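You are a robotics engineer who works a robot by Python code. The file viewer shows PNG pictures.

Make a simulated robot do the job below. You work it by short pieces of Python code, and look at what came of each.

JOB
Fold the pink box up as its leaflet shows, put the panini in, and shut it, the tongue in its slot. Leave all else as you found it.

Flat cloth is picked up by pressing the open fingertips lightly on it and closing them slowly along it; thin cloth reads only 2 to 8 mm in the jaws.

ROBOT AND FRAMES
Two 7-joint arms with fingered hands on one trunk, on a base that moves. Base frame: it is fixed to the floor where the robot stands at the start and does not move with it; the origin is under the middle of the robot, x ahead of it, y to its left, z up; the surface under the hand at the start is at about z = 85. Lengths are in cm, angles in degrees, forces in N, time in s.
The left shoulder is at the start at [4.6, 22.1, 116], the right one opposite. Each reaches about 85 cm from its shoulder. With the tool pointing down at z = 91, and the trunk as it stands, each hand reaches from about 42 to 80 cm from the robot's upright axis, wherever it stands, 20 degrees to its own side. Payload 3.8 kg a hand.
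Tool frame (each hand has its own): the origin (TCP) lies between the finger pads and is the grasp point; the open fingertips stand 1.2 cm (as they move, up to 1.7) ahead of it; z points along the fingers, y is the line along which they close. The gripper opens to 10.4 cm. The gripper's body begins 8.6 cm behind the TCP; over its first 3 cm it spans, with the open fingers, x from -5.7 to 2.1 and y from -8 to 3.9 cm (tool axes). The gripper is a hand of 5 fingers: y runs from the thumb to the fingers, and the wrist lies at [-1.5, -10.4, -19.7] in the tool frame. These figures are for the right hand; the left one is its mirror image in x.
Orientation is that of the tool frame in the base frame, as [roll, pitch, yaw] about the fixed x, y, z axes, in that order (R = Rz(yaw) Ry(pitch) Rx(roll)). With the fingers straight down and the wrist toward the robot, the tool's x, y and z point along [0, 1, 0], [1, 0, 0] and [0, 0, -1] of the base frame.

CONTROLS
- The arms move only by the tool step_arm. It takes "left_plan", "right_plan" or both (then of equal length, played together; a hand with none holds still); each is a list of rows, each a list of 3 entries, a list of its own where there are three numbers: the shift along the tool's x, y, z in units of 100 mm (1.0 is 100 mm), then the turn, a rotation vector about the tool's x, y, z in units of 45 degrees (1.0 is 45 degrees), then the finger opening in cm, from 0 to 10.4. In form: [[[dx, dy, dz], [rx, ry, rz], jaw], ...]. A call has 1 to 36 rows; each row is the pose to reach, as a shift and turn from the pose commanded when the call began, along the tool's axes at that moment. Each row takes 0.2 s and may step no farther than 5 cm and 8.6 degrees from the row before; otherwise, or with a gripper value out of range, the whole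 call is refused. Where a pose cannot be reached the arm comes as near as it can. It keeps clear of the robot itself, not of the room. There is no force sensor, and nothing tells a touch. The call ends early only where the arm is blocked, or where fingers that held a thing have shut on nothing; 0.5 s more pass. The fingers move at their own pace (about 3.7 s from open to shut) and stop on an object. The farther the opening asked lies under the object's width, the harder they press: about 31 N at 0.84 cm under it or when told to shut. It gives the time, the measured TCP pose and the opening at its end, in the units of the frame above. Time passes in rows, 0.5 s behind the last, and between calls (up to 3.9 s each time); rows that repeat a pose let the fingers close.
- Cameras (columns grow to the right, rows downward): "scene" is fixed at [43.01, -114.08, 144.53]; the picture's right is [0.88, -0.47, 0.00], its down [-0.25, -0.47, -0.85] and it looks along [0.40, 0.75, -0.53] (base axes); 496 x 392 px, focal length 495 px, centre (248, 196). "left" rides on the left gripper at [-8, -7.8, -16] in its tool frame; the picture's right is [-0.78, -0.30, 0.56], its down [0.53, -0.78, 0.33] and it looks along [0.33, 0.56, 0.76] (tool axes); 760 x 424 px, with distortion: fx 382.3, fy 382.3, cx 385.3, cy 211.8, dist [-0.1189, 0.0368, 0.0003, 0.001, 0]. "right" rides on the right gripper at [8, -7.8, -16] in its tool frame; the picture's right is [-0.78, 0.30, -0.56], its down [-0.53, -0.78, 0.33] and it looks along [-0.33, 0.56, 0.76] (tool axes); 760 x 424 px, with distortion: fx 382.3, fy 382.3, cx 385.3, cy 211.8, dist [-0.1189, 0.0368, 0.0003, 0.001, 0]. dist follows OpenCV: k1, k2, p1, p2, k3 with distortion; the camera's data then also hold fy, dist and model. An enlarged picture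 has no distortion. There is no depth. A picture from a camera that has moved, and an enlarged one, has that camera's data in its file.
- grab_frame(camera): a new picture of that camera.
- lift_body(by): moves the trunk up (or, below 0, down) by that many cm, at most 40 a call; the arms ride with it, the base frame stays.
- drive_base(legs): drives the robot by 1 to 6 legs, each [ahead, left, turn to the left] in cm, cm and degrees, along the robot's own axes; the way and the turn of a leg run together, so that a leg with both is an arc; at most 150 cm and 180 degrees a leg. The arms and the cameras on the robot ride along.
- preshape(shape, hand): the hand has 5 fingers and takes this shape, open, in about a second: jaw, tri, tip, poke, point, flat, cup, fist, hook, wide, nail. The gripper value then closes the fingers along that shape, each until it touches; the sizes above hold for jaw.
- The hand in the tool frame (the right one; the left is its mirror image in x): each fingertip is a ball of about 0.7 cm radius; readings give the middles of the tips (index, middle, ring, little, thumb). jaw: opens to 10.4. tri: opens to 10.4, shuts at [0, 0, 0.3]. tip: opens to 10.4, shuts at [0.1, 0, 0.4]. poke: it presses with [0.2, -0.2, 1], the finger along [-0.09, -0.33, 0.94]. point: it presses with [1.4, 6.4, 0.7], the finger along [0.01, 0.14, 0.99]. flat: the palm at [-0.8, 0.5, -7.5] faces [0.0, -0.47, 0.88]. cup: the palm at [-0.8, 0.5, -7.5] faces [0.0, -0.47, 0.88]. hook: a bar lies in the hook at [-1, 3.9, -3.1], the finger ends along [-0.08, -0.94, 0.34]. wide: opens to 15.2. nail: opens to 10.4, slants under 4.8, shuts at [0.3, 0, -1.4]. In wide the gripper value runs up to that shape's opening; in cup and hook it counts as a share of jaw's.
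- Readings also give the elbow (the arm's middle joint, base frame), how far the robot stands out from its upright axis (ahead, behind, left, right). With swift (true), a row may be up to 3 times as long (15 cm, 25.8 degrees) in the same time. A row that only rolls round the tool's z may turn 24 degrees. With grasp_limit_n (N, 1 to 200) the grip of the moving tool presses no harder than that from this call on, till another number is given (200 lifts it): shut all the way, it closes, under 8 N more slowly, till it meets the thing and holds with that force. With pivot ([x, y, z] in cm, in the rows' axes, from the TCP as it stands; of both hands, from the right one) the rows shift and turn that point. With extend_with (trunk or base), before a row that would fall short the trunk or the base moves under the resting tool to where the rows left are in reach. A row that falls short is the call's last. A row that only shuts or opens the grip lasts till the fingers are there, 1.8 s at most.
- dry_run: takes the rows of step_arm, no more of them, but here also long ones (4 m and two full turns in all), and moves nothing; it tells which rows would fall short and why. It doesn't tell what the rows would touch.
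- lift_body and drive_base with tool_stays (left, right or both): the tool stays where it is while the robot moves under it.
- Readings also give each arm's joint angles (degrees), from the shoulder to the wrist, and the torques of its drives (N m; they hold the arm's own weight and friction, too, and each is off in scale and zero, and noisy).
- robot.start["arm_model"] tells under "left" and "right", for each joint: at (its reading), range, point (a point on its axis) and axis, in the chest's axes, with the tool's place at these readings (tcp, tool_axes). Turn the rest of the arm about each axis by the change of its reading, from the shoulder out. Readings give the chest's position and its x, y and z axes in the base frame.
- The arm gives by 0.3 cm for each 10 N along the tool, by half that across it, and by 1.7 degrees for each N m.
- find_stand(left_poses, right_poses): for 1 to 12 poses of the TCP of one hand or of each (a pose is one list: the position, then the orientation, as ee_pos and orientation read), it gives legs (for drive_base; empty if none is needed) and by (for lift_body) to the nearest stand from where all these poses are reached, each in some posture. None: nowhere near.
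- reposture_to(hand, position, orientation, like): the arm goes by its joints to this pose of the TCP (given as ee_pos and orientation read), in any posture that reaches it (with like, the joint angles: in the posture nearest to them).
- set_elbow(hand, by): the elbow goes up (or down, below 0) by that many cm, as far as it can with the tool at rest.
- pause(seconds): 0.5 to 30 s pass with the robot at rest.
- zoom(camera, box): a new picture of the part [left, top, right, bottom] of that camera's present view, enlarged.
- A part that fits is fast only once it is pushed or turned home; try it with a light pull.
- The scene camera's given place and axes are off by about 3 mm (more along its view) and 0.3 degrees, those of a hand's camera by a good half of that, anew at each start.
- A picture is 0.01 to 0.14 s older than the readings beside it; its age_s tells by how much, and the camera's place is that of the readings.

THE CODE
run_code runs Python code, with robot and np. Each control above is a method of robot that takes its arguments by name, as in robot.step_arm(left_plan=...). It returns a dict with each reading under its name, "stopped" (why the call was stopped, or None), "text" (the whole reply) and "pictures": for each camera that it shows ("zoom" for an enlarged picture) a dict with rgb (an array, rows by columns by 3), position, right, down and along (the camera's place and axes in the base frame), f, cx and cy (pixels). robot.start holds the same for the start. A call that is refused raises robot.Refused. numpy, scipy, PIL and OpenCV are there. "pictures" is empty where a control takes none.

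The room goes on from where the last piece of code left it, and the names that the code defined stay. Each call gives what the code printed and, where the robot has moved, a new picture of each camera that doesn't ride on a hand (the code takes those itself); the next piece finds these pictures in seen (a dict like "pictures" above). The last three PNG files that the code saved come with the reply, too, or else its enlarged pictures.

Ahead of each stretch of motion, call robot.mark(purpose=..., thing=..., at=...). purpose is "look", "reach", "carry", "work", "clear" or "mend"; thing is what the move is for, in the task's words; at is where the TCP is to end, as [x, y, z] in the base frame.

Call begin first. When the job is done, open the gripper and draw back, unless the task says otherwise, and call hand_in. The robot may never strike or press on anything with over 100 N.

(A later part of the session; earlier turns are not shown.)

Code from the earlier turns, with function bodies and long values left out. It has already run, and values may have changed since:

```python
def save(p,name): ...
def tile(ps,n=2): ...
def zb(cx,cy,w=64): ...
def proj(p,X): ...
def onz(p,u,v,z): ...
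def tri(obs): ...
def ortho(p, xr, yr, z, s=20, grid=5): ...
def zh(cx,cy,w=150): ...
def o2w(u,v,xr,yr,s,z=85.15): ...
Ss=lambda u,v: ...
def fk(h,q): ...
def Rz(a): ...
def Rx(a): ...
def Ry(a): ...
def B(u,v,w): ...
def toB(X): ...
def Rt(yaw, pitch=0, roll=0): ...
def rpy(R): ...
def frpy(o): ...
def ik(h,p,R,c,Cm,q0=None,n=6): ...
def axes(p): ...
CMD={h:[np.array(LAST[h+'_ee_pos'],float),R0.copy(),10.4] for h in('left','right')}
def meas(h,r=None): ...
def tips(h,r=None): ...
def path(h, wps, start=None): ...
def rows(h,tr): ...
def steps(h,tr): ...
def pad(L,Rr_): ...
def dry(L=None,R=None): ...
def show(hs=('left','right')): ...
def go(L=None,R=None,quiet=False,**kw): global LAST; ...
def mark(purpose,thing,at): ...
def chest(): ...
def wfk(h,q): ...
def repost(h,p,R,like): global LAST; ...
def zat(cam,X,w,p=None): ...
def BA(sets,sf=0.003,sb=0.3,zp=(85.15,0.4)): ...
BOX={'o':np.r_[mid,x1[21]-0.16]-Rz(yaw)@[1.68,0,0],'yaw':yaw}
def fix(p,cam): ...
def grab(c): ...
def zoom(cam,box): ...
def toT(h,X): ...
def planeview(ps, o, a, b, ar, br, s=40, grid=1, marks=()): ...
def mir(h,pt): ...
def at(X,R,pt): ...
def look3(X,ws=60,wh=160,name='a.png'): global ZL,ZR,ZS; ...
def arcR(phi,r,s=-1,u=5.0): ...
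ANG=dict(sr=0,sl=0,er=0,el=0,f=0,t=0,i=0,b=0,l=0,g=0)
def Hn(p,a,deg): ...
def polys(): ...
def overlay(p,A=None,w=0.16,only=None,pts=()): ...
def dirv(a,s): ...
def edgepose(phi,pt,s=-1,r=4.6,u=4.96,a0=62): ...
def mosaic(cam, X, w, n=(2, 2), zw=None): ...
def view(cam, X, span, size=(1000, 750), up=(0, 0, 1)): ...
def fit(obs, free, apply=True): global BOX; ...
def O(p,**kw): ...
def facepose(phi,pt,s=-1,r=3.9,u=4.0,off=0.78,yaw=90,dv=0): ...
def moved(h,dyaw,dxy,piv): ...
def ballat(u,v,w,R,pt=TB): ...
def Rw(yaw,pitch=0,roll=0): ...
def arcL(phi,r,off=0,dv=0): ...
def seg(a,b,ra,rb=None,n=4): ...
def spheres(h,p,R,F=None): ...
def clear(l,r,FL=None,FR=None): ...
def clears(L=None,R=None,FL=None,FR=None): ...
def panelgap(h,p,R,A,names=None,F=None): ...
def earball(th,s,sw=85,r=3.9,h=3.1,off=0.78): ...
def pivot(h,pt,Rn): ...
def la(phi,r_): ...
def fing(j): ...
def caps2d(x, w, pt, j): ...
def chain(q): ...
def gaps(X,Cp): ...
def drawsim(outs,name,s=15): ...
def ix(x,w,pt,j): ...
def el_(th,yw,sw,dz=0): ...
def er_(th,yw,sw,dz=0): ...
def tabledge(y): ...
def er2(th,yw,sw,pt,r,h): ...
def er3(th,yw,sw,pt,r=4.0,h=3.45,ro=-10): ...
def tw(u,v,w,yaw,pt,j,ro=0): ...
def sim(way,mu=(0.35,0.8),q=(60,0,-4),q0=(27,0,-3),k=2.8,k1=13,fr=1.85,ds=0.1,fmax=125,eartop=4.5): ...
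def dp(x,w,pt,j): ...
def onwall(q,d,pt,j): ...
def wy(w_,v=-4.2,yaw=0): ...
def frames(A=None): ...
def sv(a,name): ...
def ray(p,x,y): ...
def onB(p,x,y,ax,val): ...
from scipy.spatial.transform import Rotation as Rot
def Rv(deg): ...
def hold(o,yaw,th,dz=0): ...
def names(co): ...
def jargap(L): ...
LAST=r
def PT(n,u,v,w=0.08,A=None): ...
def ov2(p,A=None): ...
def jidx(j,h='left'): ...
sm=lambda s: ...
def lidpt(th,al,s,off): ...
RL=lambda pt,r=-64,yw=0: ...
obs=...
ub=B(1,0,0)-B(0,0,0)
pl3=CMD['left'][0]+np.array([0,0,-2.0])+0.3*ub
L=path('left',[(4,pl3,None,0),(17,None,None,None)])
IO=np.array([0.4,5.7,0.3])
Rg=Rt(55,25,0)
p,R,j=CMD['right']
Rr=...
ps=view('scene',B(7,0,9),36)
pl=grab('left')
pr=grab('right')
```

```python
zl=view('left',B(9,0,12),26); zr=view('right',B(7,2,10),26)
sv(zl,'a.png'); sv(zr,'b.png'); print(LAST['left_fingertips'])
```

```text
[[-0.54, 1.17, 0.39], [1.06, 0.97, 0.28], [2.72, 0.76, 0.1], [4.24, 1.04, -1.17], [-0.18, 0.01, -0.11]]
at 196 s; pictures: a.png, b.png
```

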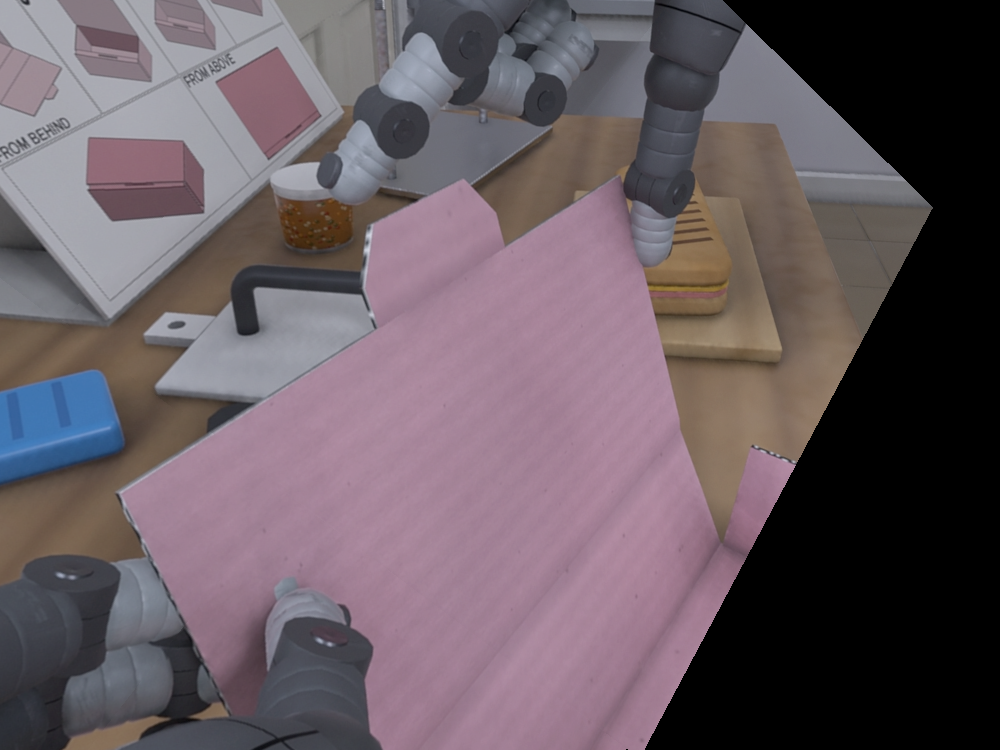

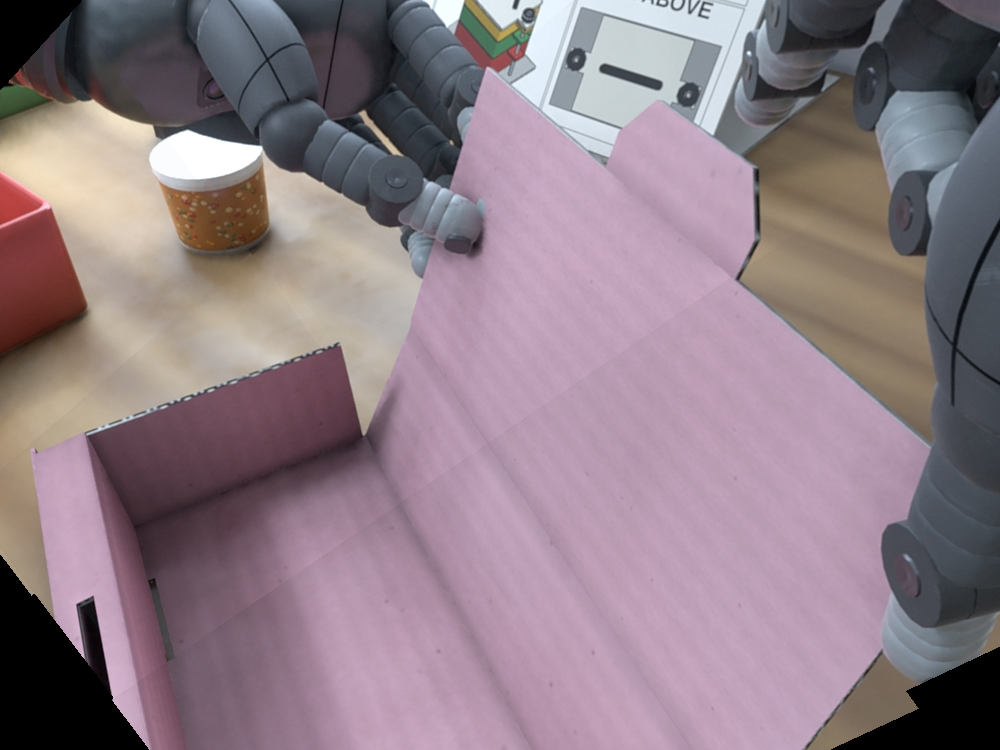

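```python
obs=[(ps,'base',(0,-9.64,0.0),(116,689)),(ps,'f',(-4.64,-9.64,0.08),(95,573)),(ps,'sr',(1.48,-14.4,0.08),(133,571)),(ps,'sr',(10.32,-14.4,0.08),(382,578)),(ps,'base',(10.37,-9.62,0.05),(397,697)),(ps,'sl',(10.32,14.4,0.08),(477,324)),(ps,'sl',(1.48,14.4,0.08),(262,323)),(ps,'base',(10.37,9.6,0.16),(486,429)),
(zl,'l',(24.96,9.65,0.08),(119,493)),(zl,'l',(24.96,-9.65,0.08),(619,176)),(zl,'l',(24.96,2.68,0.08),(376,329)),(zl,'l',(24.96,-2.68,0.08),(505,246)),(zl,'g',(27.16,1.79,0.08),(370,225)),(zl,'g',(27.16,-1.79,0.08),(464,179)),(zl,'l',(15.3,-9.65,0.16),(679,425)),(zl,'base',(10.37,-9.6,0.16),(722,543)),(zl,'sr',(10.32,-14.4,0.08),(752,447)),
(zr,'l',(24.96,9.65,0.08),(487,68)),(zr,'l',(24.96,2.68,0.08),(607,166)),(zr,'l',(24.96,-2.68,0.08),(738,279)),(zr,'g',(27.16,1.79,0.08),(660,100)),(zr,'g',(27.16,-1.79,0.08),(756,168)),(zr,'sl',(10.32,14.4,0.08),(340,344)),(zr,'sl',(1.48,14.4,0.08),(86,432)),(zr,'base',(10.37,9.6,0.16),(364,436)),(zr,'f',(-4.64,9.64,0.08),(33,451))]
BOX['yaw']=-25
fit(obs,['x','y','z','yaw','b','l','g','f','th','rl','sr','sl'])
sv(ov2(zl),'a.png'); sv(ov2(zr),'b.png'); sv(ov2(ps),'c.png')
for n,u,v in [('base',0,-9.6),('base',10.4,-9.6),('base',0,9.6),('base',10.4,9.6),('l',24.96,9.65),('l',24.96,-9.65),('l',24.96,0),('g',27.16,0)]: print(n,u,v,PT(n,u,v,0).round(2))
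print(tabledge(-25)); show()
```

```text
delta {'x': -4.32, 'y': 4.51, 'z': -0.0, 'yaw': 3.18, 'b': -24.9, 'l': 0.99, 'g': -0.17, 'f': 0.37, 'th': 4.12, 'rl': 0.12, 'sr': -0.25, 'sl': 1.01} res [0.14 0.03 0.06 0.09 0.07 0.11 0.11 0.19 0.09 0.04 0.08 0.08 0.07 0.04 0.24 0.06 0.1  0.07 0.06 0.04 0.05 0.08 0.06 0.29 0.05 0.13]
[ 52.1  -17.22  85.31] -21.82 {'sr': 88.8, 'sl': 91.0, 'er': 88.0, 'el': 88.0, 'f': 90.4, 't': 90.0, 'i': 90.0, 'b': 58.1, 'l': 9.0, 'g': -0.2, 'px': 0.0, 'rl': 0.1, 'th': 4.1}
base 0 -9.6 [ 48.53 -26.13  85.35]
base 10.4 -9.6 [ 58.16 -29.99  86.09]
base 0 9.6 [55.67 -8.31 85.31]
base 10.4 9.6 [ 65.3  -12.16  86.06]
l 24.96 9.65 [ 70.41 -14.13  99.57]
l 24.96 -9.65 [ 63.23 -32.04  99.61]
l 24.96 0 [ 66.82 -23.09  99.59]
g 27.16 0 [ 67.49 -23.35 101.67]
48.6859
left box [13.76  7.87 10.06] err [-0.04  0.14  0.05] rot [-0.09 -0.2  -0.33] w 0.7
   idx [-0.54  1.17  0.39] th [-0.18  0.01 -0.11] | box idx [15.04  7.59 10.37] th [13.77  7.89 10.27]
   q [ 30.6  19.6 -19.8  99.8  66.5 -55.4  36.3] tq [11.97  0.07  3.06  7.29  1.04  0.7   0.02] elb [30.84, 15.77, 91.62]
right box [16.32 -4.67 14.29] err [-0.08  0.09  0.03] rot [ 0.4  -0.17  0.13] w 9.85
   idx [0.06 5.83 0.15] th [-0.23 -6.49  0.  ] | box idx [18.12  0.39 16.58] th [ 14.5  -10.28  11.59]
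   q [ 32.6  39.4 -14.  116.2  67.6 -63.7 -14.2] tq [11.03  2.68  4.53  4.51  0.67  1.36  0.11] elb [29.67, -55.14, 96.14]
at 196 s; pictures: a.png, b.png, c.png
```

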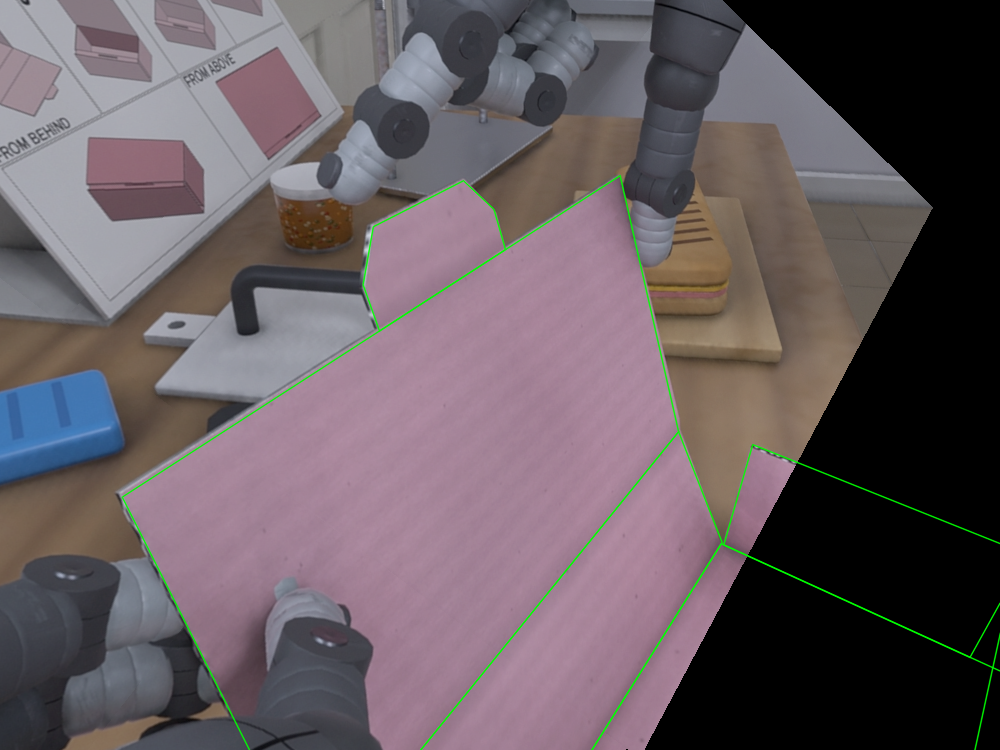

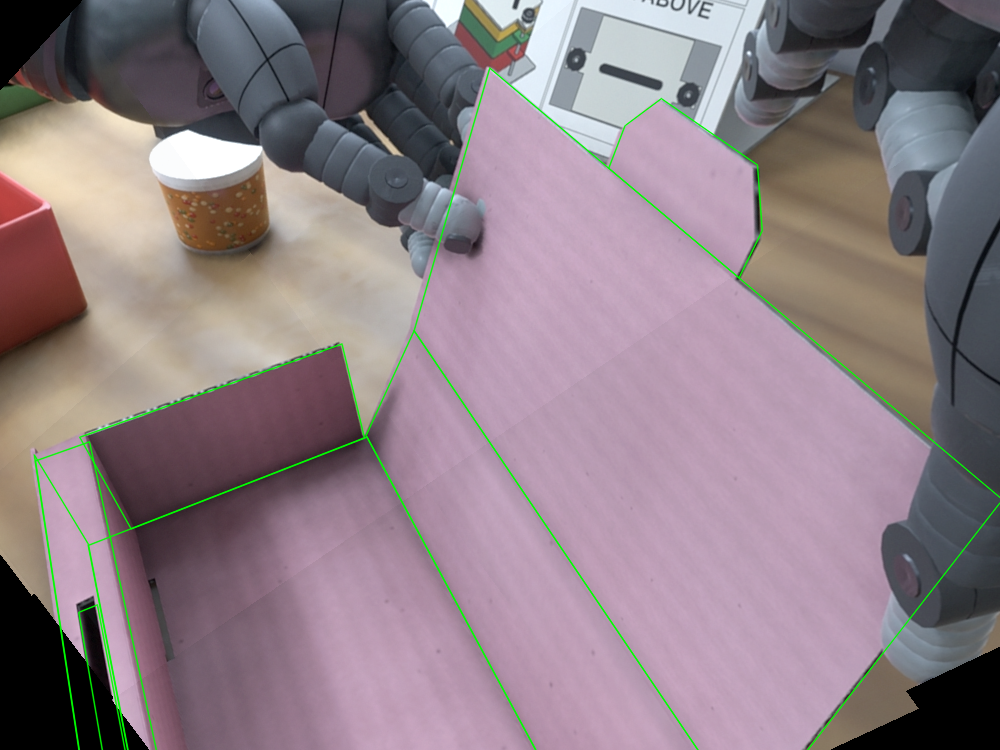

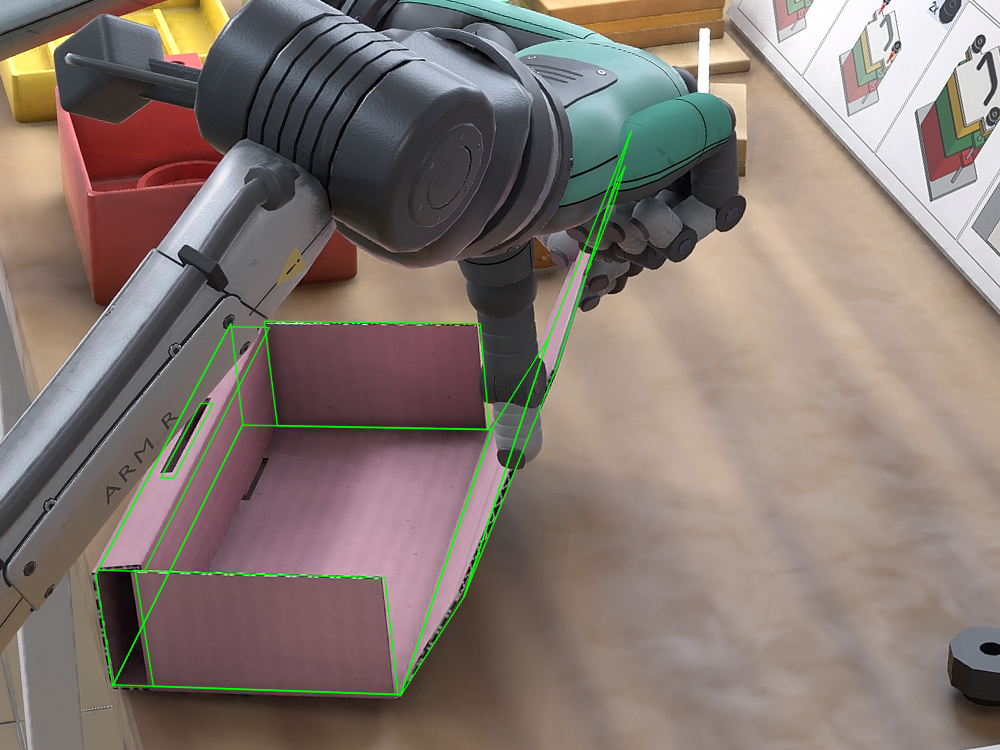

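```python
p,R,j=CMD['left']; piv=p+R@np.array([-0.3,0.6,0.1])
M=Rot.from_euler('z',18,degrees=True).as_matrix(); T=np.array([2.8,0,0])
pn=piv+M@(p-piv)+T
L=path('left',[(1,None,None,0),(6,pn+np.array([0,0,-0.35]),M@R,0),(2,pn+np.array([0,0,-0.85]),M@R,0)])
Gn=piv+M@(PT('l',24.96,0)-piv)+T; print(Gn, piv+M@(BOX['o']-piv)+T)
p2,R2,j2=CMD['right']; dG=Gn-PT('l',24.96,0)
Rr=path('right',[(1,p2+np.array([0.3,-0.7,0]),R2,j2),(6,p2+dG+np.array([0,-0.9,-0.3]),R2,j2),(2,p2+dG+np.array([0,-0.6,-0.9]),R2,j2)])
d=dry(L,Rr); print(jargap(L))
assert 'short' not in d['text']
mark('mend','pink box, set back square on the table',L[-1][0])
go(L,Rr,quiet=True)
BOX['o']=piv+M@(BOX['o']-piv)+T; BOX['o'][2]=85.31; BOX['yaw']+=18; ANG.update(th=0,b=62,rl=0)
show(); print(LAST['left_fingertips'])
ps=view('scene',B(7,0,7),36);zl=view('left',B(12,0,11),28); zr=view('right',B(11,2,9),28)
sv(ov2(zl),'a.png'); sv(ov2(zr),'b.png'); sv(ov2(ps),'c.png')
```

```text
[ 71.97 -23.18  99.62] [ 56.23 -22.16  85.31]
left 9 rows, max step [0.6 3. ]
right 9 rows, max step [1. 0.]
every row is in reach
left fingertips at the last pose, as now bent (base frame): [[71.7, -15.7, 94.8], [71.3, -15.0, 93.3], [70.9, -14.1, 91.9], [70.7, -12.3, 91.2], [70.4, -15.4, 94.7]]
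right fingertips at the last pose, as now bent (base frame): [[74.4, -24.5, 100.9], [69.8, -30.8, 102.8], [70.7, -32.3, 103.3], [71.2, -33.4, 103.9], [67.1, -32.9, 96.0]]
6.787254565127952
left box [13.63  7.76  9.08] err [-0.17  0.04 -0.08] rot [ 0.01 -0.1   0.1 ] w 0.65
   idx [-0.55  1.22  0.4 ] th [-0.04 -0.03 -0.13] | box idx [14.96  7.48  9.4 ] th [13.58  7.85  9.17]
   q [ 25.1  13.8 -20.1 105.2  38.6 -48.8  56.8] tq [10.32  0.19  2.65  5.9   0.07  0.56 -0.14] elb [28.57, 12.9, 89.65]
right box [14.93 -5.38 13.47] err [-0.01 -0.06  0.11] rot [ 0.   -0.12  0.26] w 9.46
   idx [0.06 5.83 0.15] th [-0.01 -5.94  0.01] | box idx [18.2  -1.15 15.8 ] th [11.6  -9.61 10.95]
   q [ 39.8  35.5 -17.4 103.6  69.  -62.8 -21. ] tq [12.11  4.21  5.44  4.87  0.31  0.86  0.04] elb [32.9, -53.38, 96.63]
[[-0.55, 1.22, 0.4], [1.04, 1.0, 0.38], [2.78, 0.84, 0.17], [4.24, 1.04, -1.17], [-0.04, -0.03, -0.13]]
at 201 s; pictures: scene, a.png, b.png, c.png
```

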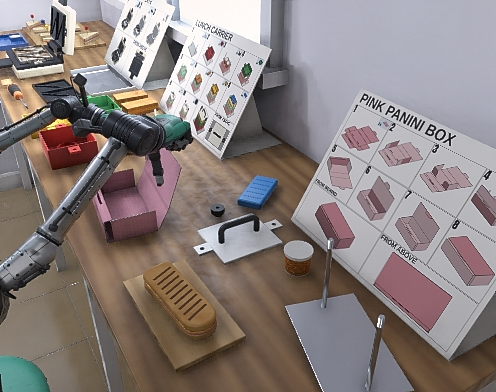

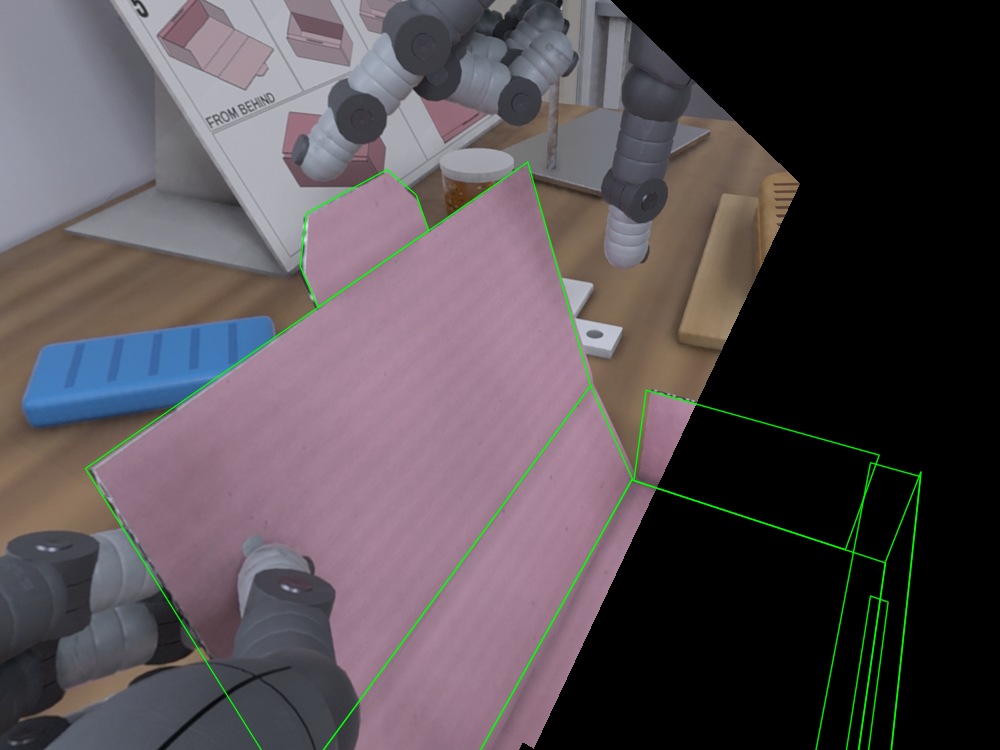

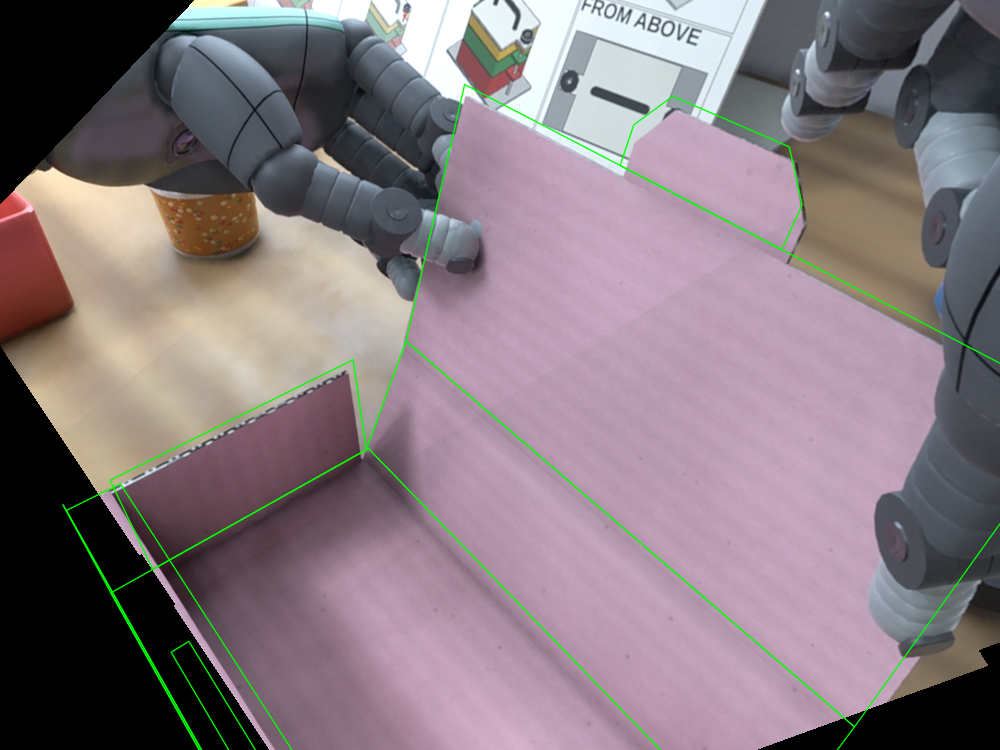

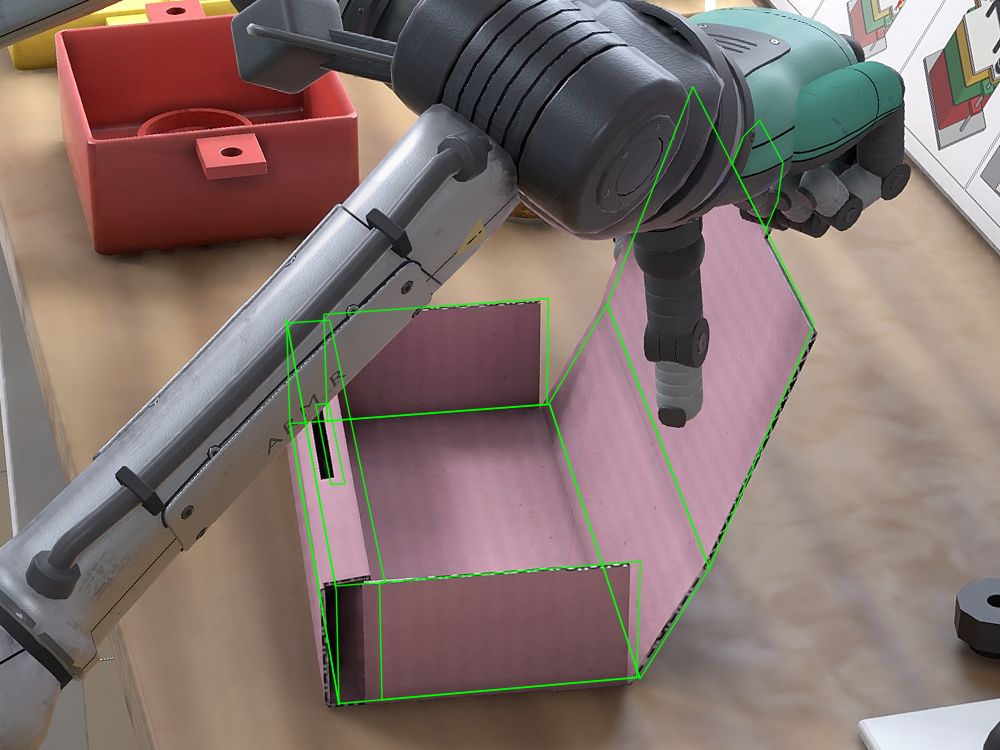

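```python
obs=[(ps,'base',(0,-9.64,0.0),(327,707)),(ps,'f',(-4.64,-9.64,0.08),(323,590)),(ps,'sr',(1.48,-14.4,0.08),(363,582)),(ps,'sr',(10.32,-14.4,0.08),(629,565)),(ps,'base',(10.37,-9.62,0.05),(631,683)),(ps,'sl',(10.32,14.4,0.08),(540,301)),(ps,'base',(10.37,9.6,0.16),(542,405)),(ps,'l',(24.96,-9.65,0.08),(815,333)),
(zl,'l',(24.96,9.65,0.08),(92,470)),(zl,'l',(24.96,-9.65,0.08),(526,164)),(zl,'l',(24.96,2.68,0.08),(317,307)),(zl,'l',(24.96,-2.68,0.08),(428,230)),(zl,'g',(27.16,1.79,0.08),(306,214)),(zl,'g',(27.16,-1.79,0.08),(386,171)),(zl,'l',(15.3,-9.65,0.16),(592,382)),
(zr,'l',(24.96,9.65,0.08),(466,96)),(zr,'l',(24.96,2.68,0.08),(624,176)),(zr,'l',(24.96,-2.68,0.08),(788,263)),(zr,'g',(27.16,1.79,0.08),(677,110)),(zr,'g',(27.16,-1.79,0.08),(795,160)),(zr,'sl',(10.32,14.4,0.08),(348,372)),(zr,'base',(10.37,9.6,0.16),(363,458))]
fit(obs,['x','y','yaw','b','l','g','f','th'])
G0=toB(PT('l',24.96,0)); al=ANG['th']+ANG['b']+ANG['l']; print(G0,al)
IO=np.array([0.06,5.83,0.15]); Rg=CMD['right'][1]
def tongueball(G,al,g,d,v=-0.3,r=0.8):
    be=np.radians(al+g); return B(G[0]+d*np.cos(be)+r*np.sin(be),v,G[2]+d*np.sin(be)-r*np.cos(be))
wps=[(2,tongueball(G0,al,-3,1.8)-Rg@IO,Rg,10.4)]
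for g,dd in [(15,1.7),(33,1.65),(50,1.6),(66,1.6),(80,1.6),(92,1.6),(102,1.6)]:
    wps.append((1,tongueball(G0,al,g,dd)-Rg@IO,Rg,10.4))
Rr=path('right',wps); d=dry(None,Rr)
assert 'short' not in d['text']
mark('work','tongue of the pink box, folded in',Rr[-1][0])
go(None,Rr)
ANG['g']=100
ps=view('scene',B(7,0,7),36);zl=view('left',B(*G0),12); zr=view('right',B(*G0),12)
sv(ov2(zl),'a.png'); sv(ov2(zr),'b.png'); sv(ov2(ps),'c.png')
```

```text
delta {'x': -0.37, 'y': -0.15, 'yaw': -0.08, 'b': -4.86, 'l': 4.26, 'g': -0.52, 'f': -0.62, 'th': 0.05} res [0.12 0.14 0.22 0.04 0.1  0.01 0.09 0.05 0.05 0.1  0.14 0.15 0.13 0.12 0.21 0.2  0.08 0.09 0.13 0.07 0.22 0.2 ]
[ 55.86 -22.31  85.31] -3.9 {'sr': 88.8, 'sl': 91.0, 'er': 88.0, 'el': 88.0, 'f': 89.7, 't': 90.0, 'i': 90.0, 'b': 57.1, 'l': 13.3, 'g': -0.7, 'px': 0.0, 'rl': 0.0, 'th': 0.1}
[16.3 -0.  13.3] 70.45054748409545
right 9 rows, max step [0.8 0. ]
every row is in reach
right fingertips at the last pose, as now bent (base frame): [[70.7, -23.7, 99.5], [66.1, -30.0, 101.4], [67.0, -31.5, 102.0], [67.5, -32.6, 102.5], [63.6, -31.6, 94.7]]
t 205.7
left box [13.93  7.94  9.03] err [-0.22  0.02 -0.13] rot [ 0.14 -0.   -0.03] w 0.76
   idx [-0.59  1.2   0.28] th [-0.04 -0.03 -0.13] | box idx [15.22  7.74  9.44] th [13.88  8.03  9.12]
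   q [ 25.1  13.8 -20.1 105.2  38.7 -48.9  56.7] tq [10.85  0.38  3.6   6.44 -0.02  0.95  0.02] elb [28.57, 12.9, 89.65]
right box [11.66 -4.55 11.99] err [0.09 0.   0.02] rot [-0.2   0.05  0.12] w 9.14
   idx [0.07 5.89 0.18] th [-0.01 -5.94  0.01] | box idx [14.94 -0.25 14.34] th [ 8.35 -8.78  9.45]
   q [ 32.2  38.  -15.7 112.   67.6 -60.8 -18. ] tq [10.53  3.87  4.47  4.29  0.38  0.33 -0.05] elb [30.04, -54.68, 95.58]
at 209 s; pictures: scene, a.png, b.png, c.png
```

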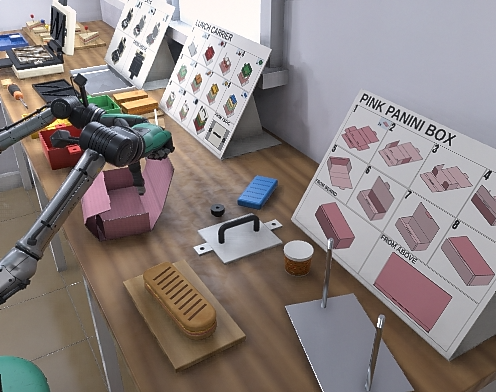

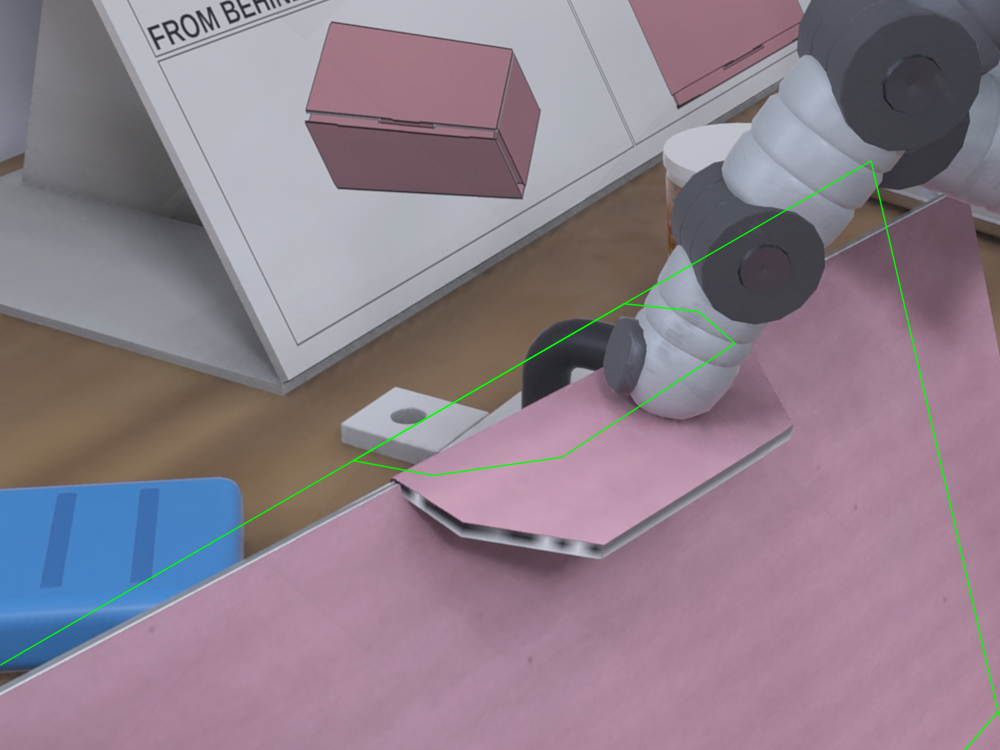

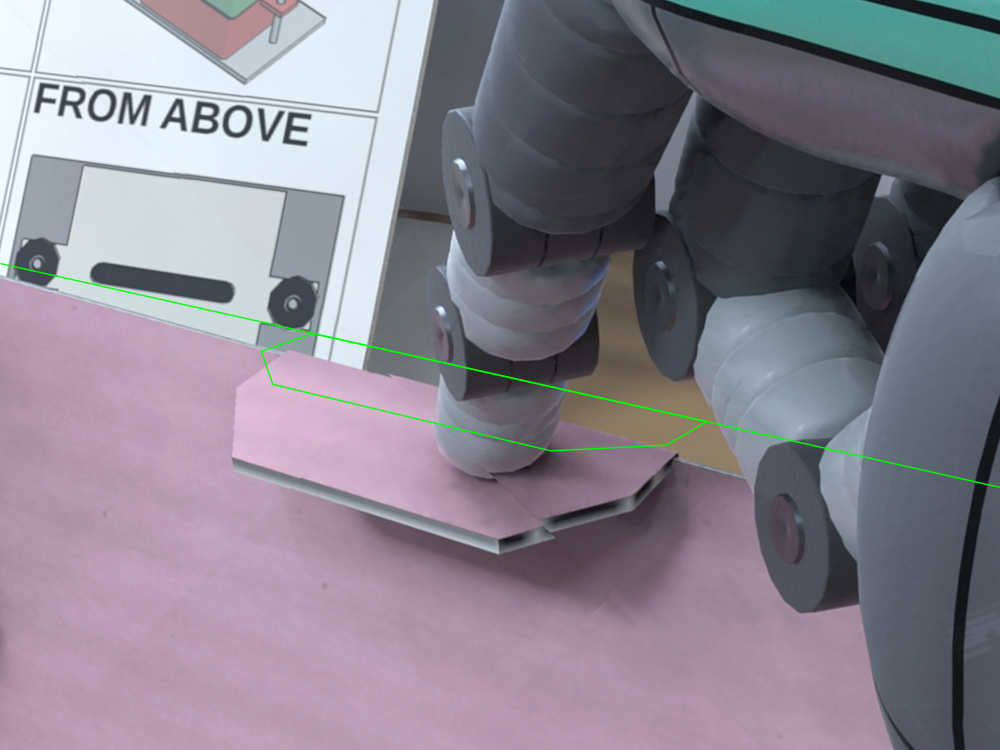

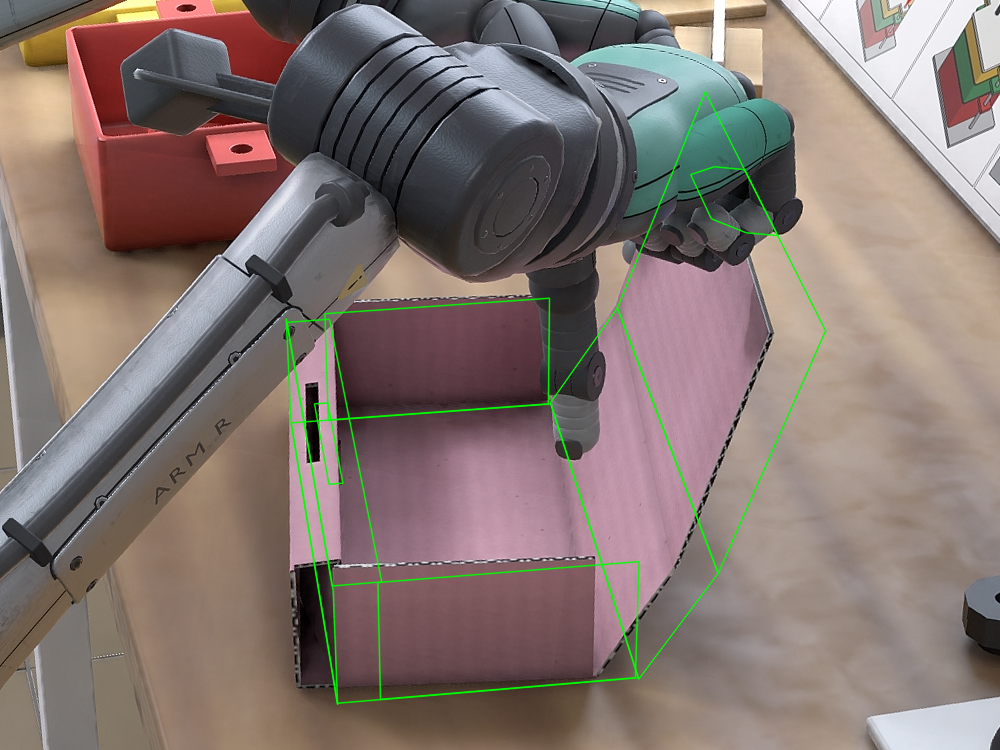

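```python
ps=view('scene',B(7,0,7),36);zl=view('left',B(*G0),12); zr=view('right',B(*G0),12)
sv(zl,'a.png'); sv(zr,'b.png'); sv(ps,'c.png')
```

```text
at 215 s; pictures: a.png, b.png, c.png
```

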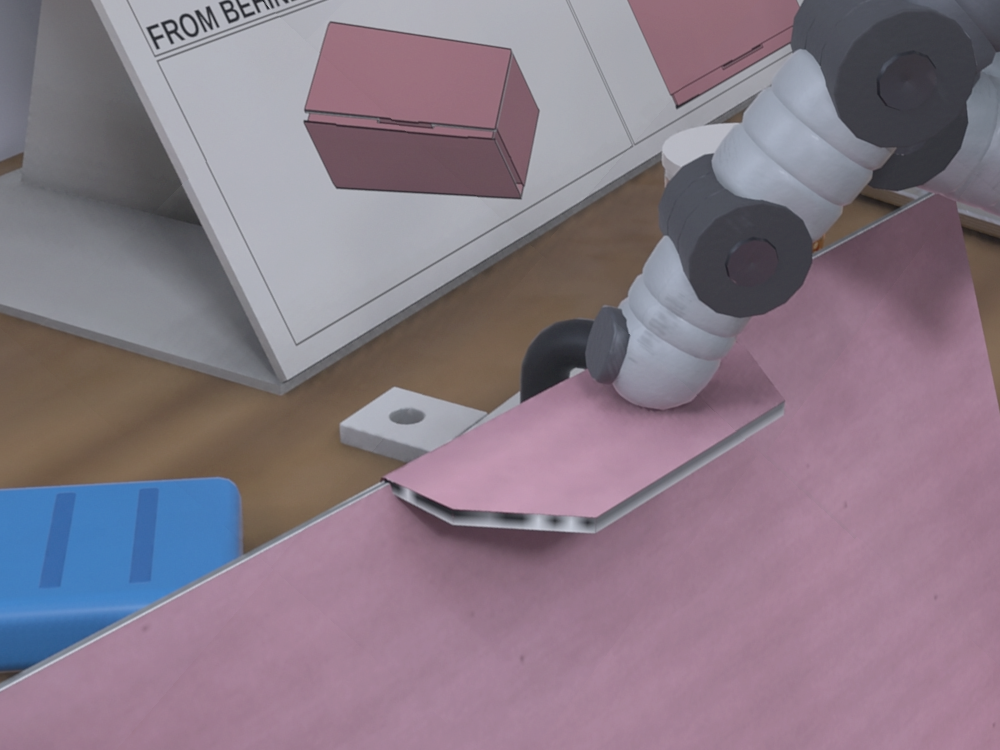

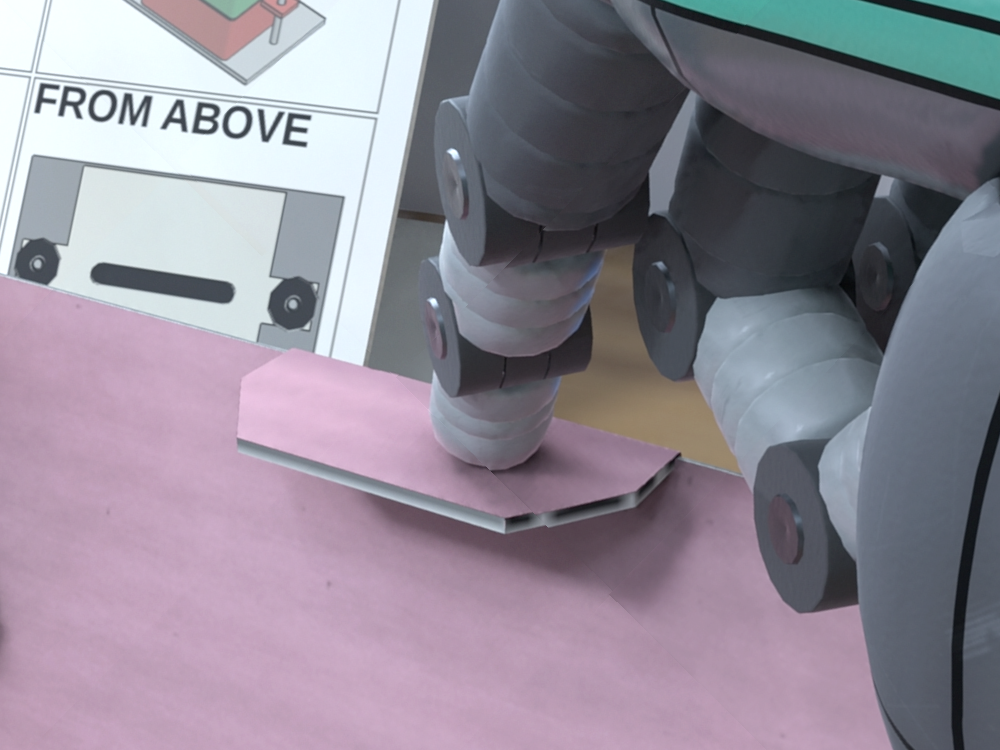

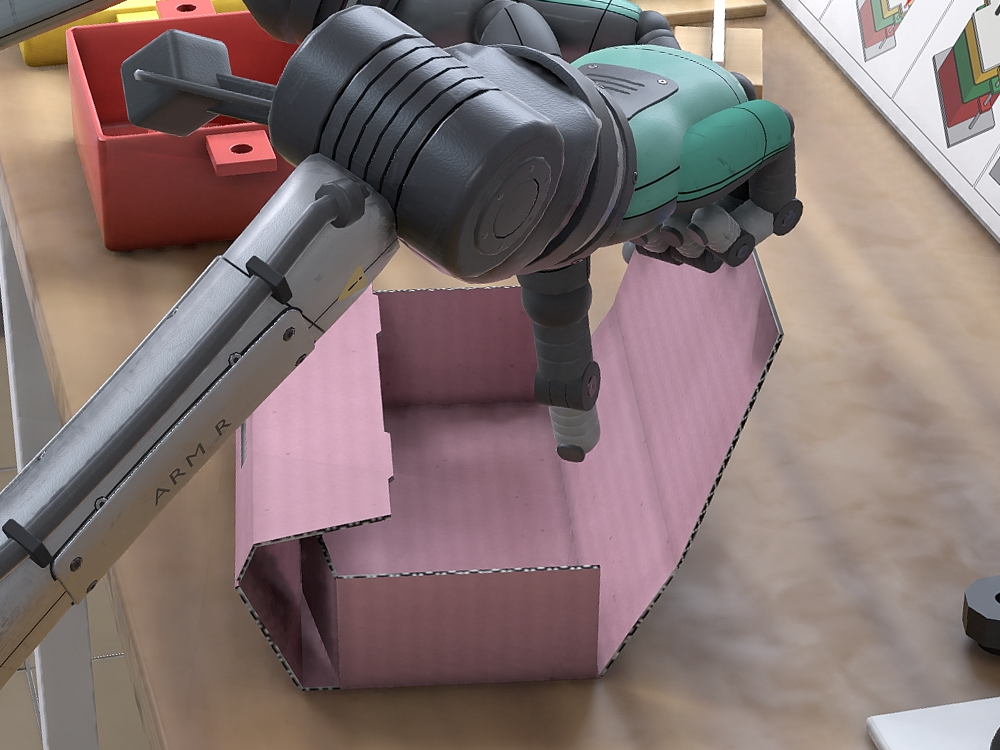

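```python
obs=[(ps,'base',(0,-9.64,0.0),(302,690)),(ps,'f',(-4.64,-9.64,0.08),(238,585)),(ps,'t',(-6.3,-9.35,0.08),(254,546)),(ps,'i',(-10.8,-9.03,0.08),(391,516)),(ps,'sr',(1.48,-14.4,0.08),(337,577)),(ps,'sr',(10.32,-14.4,0.08),(598,567)),(ps,'base',(10.37,-9.62,0.05),(599,677)),(ps,'l',(24.96,-9.65,0.08),(781,335)),
(zl,'l',(24.96,-9.65,0.08),(942,194)),(zl,'l',(24.96,2.68,0.08),(386,483)),(zl,'g',(27.16,1.79,0.08),(595,524)),(zl,'g',(27.16,-1.79,0.08),(783,408)),
(zr,'l',(24.96,2.68,0.08),(289,351)),(zr,'l',(24.96,-2.68,0.08),(680,457)),(zr,'g',(27.16,1.79,0.08),(238,446)),(zr,'g',(27.16,-1.79,0.08),(506,525))]
ANG.update(f=65,t=50,i=60)
fit(obs,['x','y','yaw','b','l','g','f','t','i','sr'])
G0=toB(PT('l',24.96,0)); al=ANG['th']+ANG['b']+ANG['l']; print(G0,al)
show()
print(toB(tongueball(G0,al,ANG['g'],1.0)), toB(tongueball(G0,al,142,1.6)))
```

```text
delta {'x': -0.48, 'y': 1.17, 'yaw': -3.99, 'b': -5.59, 'l': 8.37, 'g': 8.7, 'f': 0.81, 't': -0.25, 'i': -4.0, 'sr': -6.12} res [0.13 0.06 0.12 0.07 0.03 0.11 0.08 0.14 0.15 0.   0.01 0.01 0.08 0.07 0.03 0.05]
[ 55.38 -21.14  85.31] -7.89 {'sr': 82.6, 'sl': 91.0, 'er': 88.0, 'el': 88.0, 'f': 65.8, 't': 49.7, 'i': 56.0, 'b': 51.5, 'l': 21.6, 'g': 108.7, 'px': 0.0, 'rl': 0.0, 'th': 0.1}
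[16.24 -0.   13.16] 73.22569857607763
left box [13.98  7.8   9.03] err [-0.22  0.01 -0.13] rot [ 0.14 -0.   -0.03] w 0.76
   idx [-0.59  1.2   0.28] th [-0.04 -0.03 -0.13] | box idx [15.28  7.69  9.44] th [13.92  7.89  9.12]
   q [ 25.1  13.8 -20.1 105.2  38.7 -48.9  56.7] tq [10.85  0.38  3.6   6.44 -0.02  0.95  0.02] elb [28.57, 12.9, 89.65]
right box [12.58 -4.82 11.99] err [0.09 0.01 0.02] rot [-0.2   0.05  0.12] w 9.14
   idx [0.07 5.89 0.18] th [-0.01 -5.94  0.01] | box idx [15.56 -0.31 14.34] th [ 9.57 -9.27  9.45]
   q [ 32.2  38.  -15.7 112.   67.6 -60.8 -18. ] tq [10.53  3.87  4.47  4.29  0.38  0.33 -0.05] elb [30.04, -54.68, 95.58]
[15.21 -0.3  13.93] [14.47 -0.3  12.89]
at 215 s; pictures: none, as the robot has not moved
```

```python
IO2=np.array([0.06,5.38,0.08]); Rg=CMD['right'][1]
Rr=path('right',[(2,B(15.0,-0.3,13.8)-Rg@(IO+IO2)/2,Rg,9.9),(1,B(14.72,-0.3,13.25)-Rg@IO2,Rg,9.4),(2,B(14.72,-0.3,12.7)-Rg@IO2,Rg,9.4)])
mark('work','tongue of the pink box, creased past square',Rr[-1][0])
go(None,Rr)
ANG['g']=140
zl=view('left',B(*G0),12); zr=view('right',B(*G0),12); ps=view('scene',B(7,0,7),36)
sv(ov2(zl),'a.png'); sv(ov2(zr),'b.png'); sv(ps,'c.png')
```

```text
t 216.3
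left box [14.01  7.72  9.13] err [-0.19 -0.08 -0.03] rot [ 0.05 -0.1  -0.07] w 0.71
   idx [-0.75  1.22  0.38] th [-0.2   0.   -0.03] | box idx [15.38  7.46  9.64] th [14.03  7.66  9.32]
   q [ 25.1  13.8 -20.1 105.2  38.5 -48.9  56.8] tq [10.3  -0.28  2.95  7.02  0.21  1.   -0.04] elb [28.57, 12.9, 89.65]
right box [11.91 -4.44 10.56] err [-0.11 -0.03  0.06] rot [ 0.    0.14 -0.06] w 9.54
   idx [0.   5.05 0.49] th [ 0.02 -5.5   0.38] | box idx [14.58 -0.47 12.25] th [ 9.2  -8.43  7.89]
   q [ 29.9  37.9 -16.1 112.8  66.6 -59.1 -18.6] tq [11.25  4.28  5.18  4.56  0.31  0.84  0.05] elb [28.93, -54.38, 95.33]
at 217 s; pictures: scene, a.png, b.png, c.png
```

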